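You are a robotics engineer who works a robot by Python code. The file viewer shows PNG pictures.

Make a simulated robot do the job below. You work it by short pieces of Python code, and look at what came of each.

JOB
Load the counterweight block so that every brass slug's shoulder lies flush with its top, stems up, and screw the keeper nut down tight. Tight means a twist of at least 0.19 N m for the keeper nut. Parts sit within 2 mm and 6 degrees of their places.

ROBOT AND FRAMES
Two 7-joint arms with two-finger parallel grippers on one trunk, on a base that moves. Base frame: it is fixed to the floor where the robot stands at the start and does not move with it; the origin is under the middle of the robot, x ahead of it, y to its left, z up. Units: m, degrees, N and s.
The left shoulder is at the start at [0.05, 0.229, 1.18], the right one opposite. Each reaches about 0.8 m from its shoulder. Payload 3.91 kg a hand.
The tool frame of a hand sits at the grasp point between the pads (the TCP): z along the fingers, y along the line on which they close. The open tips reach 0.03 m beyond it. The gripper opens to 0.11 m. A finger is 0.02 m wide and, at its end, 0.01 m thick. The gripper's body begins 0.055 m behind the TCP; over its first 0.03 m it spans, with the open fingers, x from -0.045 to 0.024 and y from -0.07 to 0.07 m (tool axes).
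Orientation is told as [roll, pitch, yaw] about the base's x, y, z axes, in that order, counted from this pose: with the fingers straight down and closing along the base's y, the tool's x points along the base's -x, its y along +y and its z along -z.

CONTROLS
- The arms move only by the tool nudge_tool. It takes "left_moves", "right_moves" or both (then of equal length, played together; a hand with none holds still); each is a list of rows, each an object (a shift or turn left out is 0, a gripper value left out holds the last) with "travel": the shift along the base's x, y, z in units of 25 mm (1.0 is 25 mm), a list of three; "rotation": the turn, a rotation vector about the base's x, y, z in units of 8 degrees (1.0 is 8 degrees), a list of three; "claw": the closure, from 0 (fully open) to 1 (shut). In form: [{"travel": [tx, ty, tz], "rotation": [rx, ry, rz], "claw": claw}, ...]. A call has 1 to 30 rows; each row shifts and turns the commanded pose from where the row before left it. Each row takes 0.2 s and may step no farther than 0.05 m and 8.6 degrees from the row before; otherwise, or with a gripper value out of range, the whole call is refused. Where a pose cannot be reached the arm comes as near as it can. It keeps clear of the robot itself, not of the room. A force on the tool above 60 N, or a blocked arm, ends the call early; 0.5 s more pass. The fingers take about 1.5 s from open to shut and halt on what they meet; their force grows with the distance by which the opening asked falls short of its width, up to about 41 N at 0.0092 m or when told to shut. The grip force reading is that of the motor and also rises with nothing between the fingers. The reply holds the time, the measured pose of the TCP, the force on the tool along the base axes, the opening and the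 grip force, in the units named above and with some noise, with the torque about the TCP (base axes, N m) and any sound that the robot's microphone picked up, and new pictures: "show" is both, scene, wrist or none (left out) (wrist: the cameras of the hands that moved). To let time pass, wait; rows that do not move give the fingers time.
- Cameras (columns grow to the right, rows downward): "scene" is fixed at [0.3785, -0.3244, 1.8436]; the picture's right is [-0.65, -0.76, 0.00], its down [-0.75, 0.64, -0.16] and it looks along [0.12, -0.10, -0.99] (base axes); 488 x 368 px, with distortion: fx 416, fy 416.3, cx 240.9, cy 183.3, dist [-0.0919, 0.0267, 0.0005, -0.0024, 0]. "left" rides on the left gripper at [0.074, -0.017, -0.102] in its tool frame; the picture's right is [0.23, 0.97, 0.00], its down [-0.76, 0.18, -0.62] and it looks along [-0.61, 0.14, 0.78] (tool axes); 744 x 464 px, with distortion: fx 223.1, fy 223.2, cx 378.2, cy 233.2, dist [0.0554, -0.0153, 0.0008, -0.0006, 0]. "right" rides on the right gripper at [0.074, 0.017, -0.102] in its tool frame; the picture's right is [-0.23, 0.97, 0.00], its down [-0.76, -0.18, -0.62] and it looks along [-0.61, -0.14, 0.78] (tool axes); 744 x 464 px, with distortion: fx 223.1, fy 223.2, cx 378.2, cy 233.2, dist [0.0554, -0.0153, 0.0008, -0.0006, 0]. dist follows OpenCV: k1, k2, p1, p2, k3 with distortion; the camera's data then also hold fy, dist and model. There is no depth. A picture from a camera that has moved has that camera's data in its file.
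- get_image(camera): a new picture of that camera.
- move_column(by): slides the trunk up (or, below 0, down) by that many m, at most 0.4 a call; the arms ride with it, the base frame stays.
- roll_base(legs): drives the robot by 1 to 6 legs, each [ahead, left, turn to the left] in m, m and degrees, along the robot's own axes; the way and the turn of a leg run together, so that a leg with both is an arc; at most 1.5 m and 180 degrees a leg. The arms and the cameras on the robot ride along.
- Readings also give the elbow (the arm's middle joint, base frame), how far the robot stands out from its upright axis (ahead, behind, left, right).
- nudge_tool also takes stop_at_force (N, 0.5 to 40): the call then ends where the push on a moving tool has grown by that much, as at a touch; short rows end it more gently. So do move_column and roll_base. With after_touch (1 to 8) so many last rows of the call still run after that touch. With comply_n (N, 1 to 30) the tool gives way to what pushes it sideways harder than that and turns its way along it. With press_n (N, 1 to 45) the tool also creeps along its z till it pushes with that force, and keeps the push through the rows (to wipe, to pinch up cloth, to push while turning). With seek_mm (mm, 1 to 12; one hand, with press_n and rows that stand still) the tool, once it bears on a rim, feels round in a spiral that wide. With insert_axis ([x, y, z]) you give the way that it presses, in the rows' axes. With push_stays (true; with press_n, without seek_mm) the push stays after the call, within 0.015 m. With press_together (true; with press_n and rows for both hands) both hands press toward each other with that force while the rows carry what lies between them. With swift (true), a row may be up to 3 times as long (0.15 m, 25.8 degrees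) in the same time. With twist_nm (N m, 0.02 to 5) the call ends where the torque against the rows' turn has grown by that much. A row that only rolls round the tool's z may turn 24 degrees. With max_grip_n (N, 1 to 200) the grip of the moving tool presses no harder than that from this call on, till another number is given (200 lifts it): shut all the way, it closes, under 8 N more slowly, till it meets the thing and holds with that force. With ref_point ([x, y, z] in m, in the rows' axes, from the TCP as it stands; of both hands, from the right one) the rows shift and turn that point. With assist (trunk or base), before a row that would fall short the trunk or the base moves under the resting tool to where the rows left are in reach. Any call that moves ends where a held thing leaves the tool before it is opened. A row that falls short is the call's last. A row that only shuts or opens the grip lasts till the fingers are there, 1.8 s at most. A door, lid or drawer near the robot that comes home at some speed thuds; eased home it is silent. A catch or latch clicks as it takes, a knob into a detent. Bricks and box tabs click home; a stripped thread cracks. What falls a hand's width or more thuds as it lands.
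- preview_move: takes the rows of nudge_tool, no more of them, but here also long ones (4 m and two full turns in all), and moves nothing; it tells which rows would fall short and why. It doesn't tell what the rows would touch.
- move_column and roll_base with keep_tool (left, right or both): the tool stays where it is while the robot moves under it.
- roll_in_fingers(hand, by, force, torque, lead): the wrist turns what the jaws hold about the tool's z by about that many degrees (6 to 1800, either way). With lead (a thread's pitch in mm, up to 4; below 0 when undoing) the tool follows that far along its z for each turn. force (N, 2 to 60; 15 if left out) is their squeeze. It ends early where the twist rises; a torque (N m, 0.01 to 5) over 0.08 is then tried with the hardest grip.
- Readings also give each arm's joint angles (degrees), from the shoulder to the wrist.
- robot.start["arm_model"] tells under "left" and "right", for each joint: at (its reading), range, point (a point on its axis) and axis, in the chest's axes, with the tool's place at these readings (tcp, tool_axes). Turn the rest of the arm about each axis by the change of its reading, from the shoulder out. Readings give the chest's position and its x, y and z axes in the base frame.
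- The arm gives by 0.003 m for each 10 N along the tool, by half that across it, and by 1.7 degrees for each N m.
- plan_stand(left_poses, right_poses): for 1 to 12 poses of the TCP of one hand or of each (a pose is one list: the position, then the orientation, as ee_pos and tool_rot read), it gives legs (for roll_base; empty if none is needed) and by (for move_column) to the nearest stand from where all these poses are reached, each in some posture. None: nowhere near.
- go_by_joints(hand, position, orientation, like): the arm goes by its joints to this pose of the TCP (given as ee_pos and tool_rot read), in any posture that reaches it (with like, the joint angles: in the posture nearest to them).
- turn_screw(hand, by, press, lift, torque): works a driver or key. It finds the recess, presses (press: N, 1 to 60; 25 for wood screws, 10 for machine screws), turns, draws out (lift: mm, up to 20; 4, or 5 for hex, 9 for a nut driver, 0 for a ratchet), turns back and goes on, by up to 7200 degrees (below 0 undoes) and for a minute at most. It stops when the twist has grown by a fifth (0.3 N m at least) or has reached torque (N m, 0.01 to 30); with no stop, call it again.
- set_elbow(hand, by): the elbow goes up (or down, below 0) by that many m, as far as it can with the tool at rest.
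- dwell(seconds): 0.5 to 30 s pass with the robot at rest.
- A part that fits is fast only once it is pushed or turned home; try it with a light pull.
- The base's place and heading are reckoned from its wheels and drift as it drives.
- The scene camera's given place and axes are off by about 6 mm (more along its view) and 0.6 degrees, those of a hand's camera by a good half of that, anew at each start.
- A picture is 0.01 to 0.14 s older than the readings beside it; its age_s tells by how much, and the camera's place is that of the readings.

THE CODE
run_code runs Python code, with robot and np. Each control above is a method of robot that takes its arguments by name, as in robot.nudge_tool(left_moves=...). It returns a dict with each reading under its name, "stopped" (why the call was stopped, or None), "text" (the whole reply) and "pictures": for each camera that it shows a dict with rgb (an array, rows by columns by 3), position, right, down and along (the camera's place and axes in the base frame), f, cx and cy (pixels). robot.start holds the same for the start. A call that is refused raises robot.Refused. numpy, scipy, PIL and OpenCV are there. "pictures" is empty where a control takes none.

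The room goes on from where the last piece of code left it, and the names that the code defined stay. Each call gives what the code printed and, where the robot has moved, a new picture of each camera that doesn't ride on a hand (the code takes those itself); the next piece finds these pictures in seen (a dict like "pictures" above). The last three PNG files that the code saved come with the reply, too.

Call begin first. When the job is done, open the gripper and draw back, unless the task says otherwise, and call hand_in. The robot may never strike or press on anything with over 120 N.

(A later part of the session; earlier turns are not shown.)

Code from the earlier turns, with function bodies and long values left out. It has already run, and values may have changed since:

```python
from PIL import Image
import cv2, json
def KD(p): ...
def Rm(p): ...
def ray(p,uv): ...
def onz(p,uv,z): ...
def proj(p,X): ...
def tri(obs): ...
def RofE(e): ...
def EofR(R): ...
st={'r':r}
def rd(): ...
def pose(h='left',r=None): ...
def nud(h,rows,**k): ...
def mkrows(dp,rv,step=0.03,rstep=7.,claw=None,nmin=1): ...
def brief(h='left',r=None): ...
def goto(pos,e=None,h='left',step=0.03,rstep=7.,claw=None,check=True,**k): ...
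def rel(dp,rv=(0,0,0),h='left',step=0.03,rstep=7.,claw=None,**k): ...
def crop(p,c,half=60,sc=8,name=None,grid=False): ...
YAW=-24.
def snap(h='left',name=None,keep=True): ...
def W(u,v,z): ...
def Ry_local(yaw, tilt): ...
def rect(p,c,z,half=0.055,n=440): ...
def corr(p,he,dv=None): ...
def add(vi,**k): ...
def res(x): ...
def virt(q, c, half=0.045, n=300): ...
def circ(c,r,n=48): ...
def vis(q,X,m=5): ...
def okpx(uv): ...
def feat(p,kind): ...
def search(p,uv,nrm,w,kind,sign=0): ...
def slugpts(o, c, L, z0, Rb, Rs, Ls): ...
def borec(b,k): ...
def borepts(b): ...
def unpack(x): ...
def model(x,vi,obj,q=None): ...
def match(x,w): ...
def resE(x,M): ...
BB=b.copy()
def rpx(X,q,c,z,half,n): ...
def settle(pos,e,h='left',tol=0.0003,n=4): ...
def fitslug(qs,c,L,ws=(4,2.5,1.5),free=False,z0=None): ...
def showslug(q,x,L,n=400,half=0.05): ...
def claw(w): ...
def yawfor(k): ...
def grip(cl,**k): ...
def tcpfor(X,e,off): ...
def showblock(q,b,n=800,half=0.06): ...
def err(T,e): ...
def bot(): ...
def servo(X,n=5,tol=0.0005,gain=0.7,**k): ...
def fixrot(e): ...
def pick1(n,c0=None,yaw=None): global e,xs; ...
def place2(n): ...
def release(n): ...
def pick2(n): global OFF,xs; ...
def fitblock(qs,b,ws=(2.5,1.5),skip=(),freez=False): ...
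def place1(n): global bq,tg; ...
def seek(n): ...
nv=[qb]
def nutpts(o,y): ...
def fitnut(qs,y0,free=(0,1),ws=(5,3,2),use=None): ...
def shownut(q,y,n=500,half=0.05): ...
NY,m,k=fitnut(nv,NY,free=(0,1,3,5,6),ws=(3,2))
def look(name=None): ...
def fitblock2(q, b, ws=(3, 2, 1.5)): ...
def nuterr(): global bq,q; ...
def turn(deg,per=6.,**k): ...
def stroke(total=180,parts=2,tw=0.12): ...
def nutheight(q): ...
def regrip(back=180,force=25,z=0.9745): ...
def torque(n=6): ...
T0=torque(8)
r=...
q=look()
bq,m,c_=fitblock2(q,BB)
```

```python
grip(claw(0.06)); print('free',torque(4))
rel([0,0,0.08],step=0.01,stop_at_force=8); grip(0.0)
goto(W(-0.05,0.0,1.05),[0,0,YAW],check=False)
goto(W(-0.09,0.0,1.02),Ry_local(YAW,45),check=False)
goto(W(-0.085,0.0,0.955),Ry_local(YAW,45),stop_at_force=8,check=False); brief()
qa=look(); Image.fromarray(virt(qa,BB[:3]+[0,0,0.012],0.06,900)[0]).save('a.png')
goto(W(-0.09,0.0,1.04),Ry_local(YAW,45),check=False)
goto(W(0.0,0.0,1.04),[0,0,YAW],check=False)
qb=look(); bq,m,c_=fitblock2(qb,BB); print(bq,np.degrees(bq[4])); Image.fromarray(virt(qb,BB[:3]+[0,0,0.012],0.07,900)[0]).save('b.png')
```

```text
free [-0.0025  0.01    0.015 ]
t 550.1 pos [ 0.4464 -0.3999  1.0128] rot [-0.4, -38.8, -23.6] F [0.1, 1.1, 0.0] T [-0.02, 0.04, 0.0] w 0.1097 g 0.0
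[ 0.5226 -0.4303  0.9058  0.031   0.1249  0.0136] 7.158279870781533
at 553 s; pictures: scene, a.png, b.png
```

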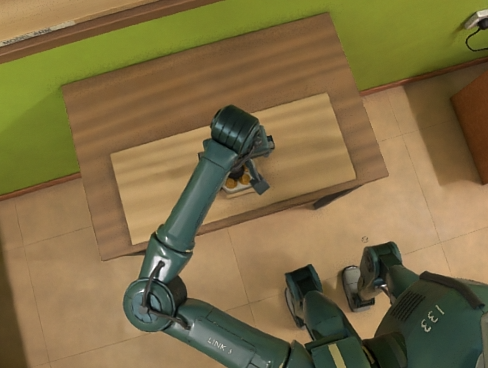

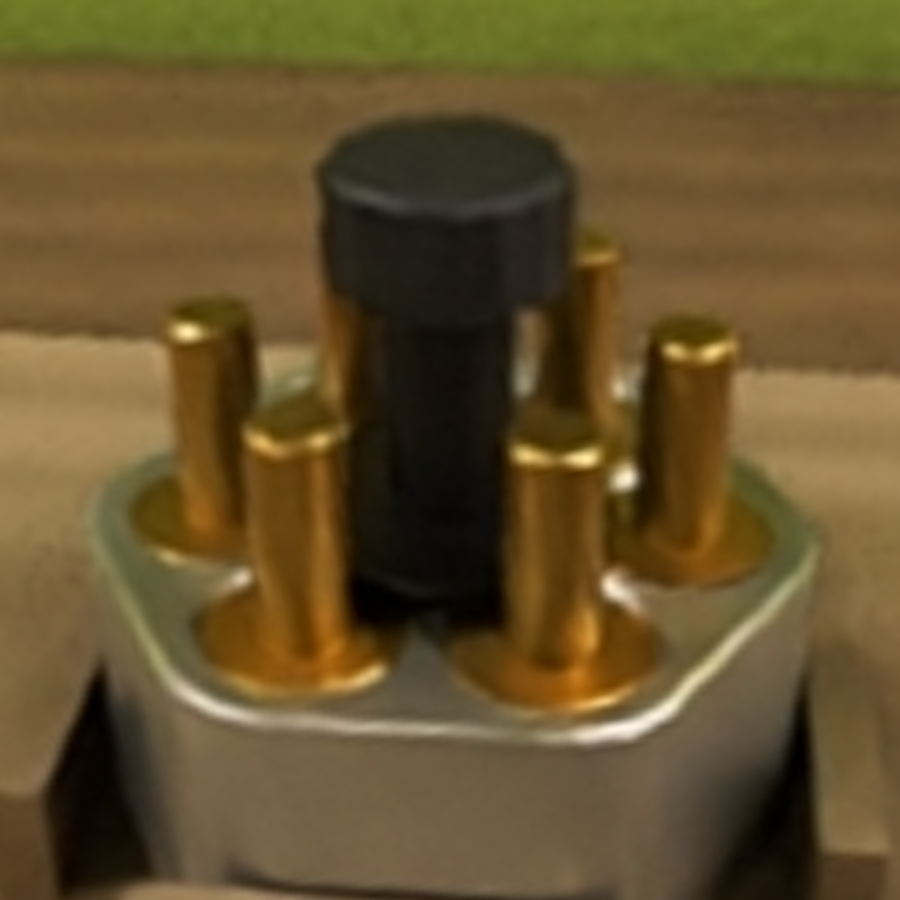

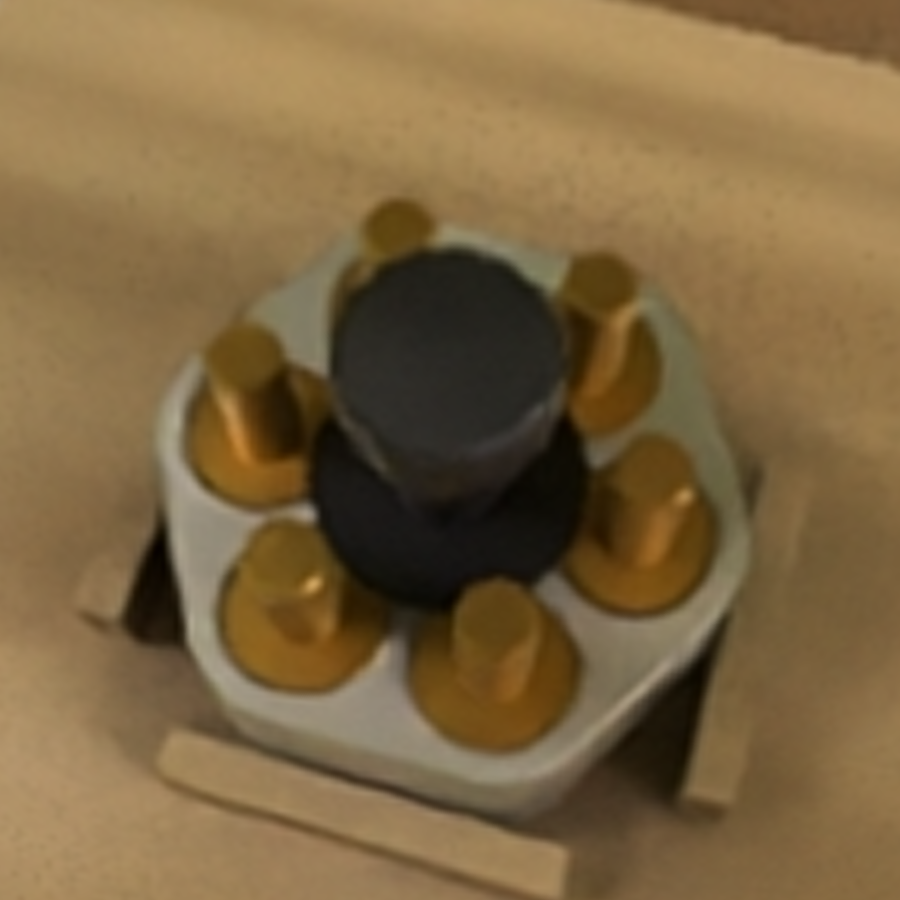

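```python
ba,m,c_=fitblock2(qa,BB); print((ba-BB)*1000,m,c_)
y=NY.copy(); y[:2]=ba[:2]; y[2]=BB[2]
y1,m,k=fitnut([qa],y,free=(2,),ws=(2.5,1.5),use=list(range(23,34))); print('nut bottom above top, mm',(y1[2]-BB[2])*1000,m,k)
yb=NY.copy(); yb,m,k=fitnut([nv[0]],yb,free=(0,1,6),ws=(3,2)); print('nut height on board',yb[6],m,k)
im,f=virt(qa,BB[:3]+[0,0,0.012],0.06,900); im=im.copy()
for pts in [circ(ba[:3],0.0222,40),circ(ba[:3]+[0,0,0.051],0.0155,30)]+[circ(borec(ba,k)+[0,0,0.03],0.006,14) for k in range(6)]+[circ(borec(ba,k),0.013,24) for k in range(6)]:
    for u in f(pts): cv2.circle(im,(int(round(u[0])),int(round(u[1]))),1,(0,255,255),-1)
Image.fromarray(im).save('a.png')
rel([0,0,0.08]); goto(W(-0.1,0.2,1.14),[0,0,YAW+20],check=False); brief(); print(st['r']['text'][-500:])
```

```text
[ 2.1571 -0.4937  0.      0.     -8.8889  0.    ] 0.30961459115511974 43
nut bottom above top, mm 1.2389719895185003 0.12181751401379291 11
nut height on board 0.05229650132798168 0.2000090495423702 43
t 556.5 pos [ 0.5086 -0.2077  1.1394] rot [0.0, -0.3, -4.4] F [-0.4, -0.1, 0.5] T [0.0, 0.0, 0.0] w 0.1097 g 0.0
ght_ft_torque: [0.0, -0.01, 0.0]
right_grip_width: 0.1101
right_grasp_force: 0.1
right_joint angles: [19.1, 99.3, 7.8, 123.6, -66.8, 106.9, -143.9]
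right_elbow: [-0.1909, -0.9964, 1.2404]
left joints allow a turn about the tool's z of: [30.0, -310.0]
trunk travel left (down, up): [-0.4, 0.103]
robot x, y, heading: [-0.0217, -0.4823, -23.9]
stands out: [0.419, 0.295, 0.59, 0.602]
chest position: [-0.021, -0.4844, 1.1839]
chest axes: [[0.9145, -0.4047, 0.0], [0.4047, 0.9145, 0.0], [0.0, 0.0, 1.0]]
at 556 s; pictures: scene, a.png
```

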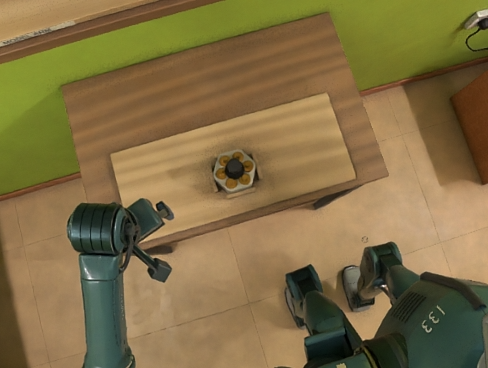

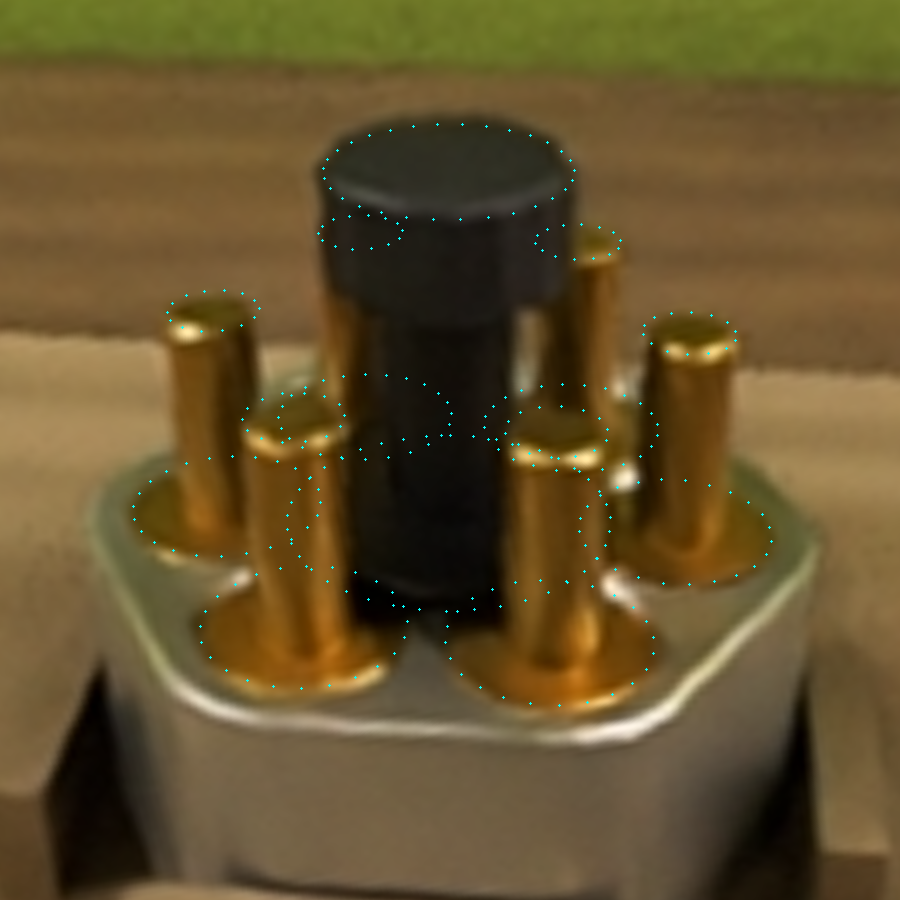

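Request:
hand_in()

```text
Handed in.
```

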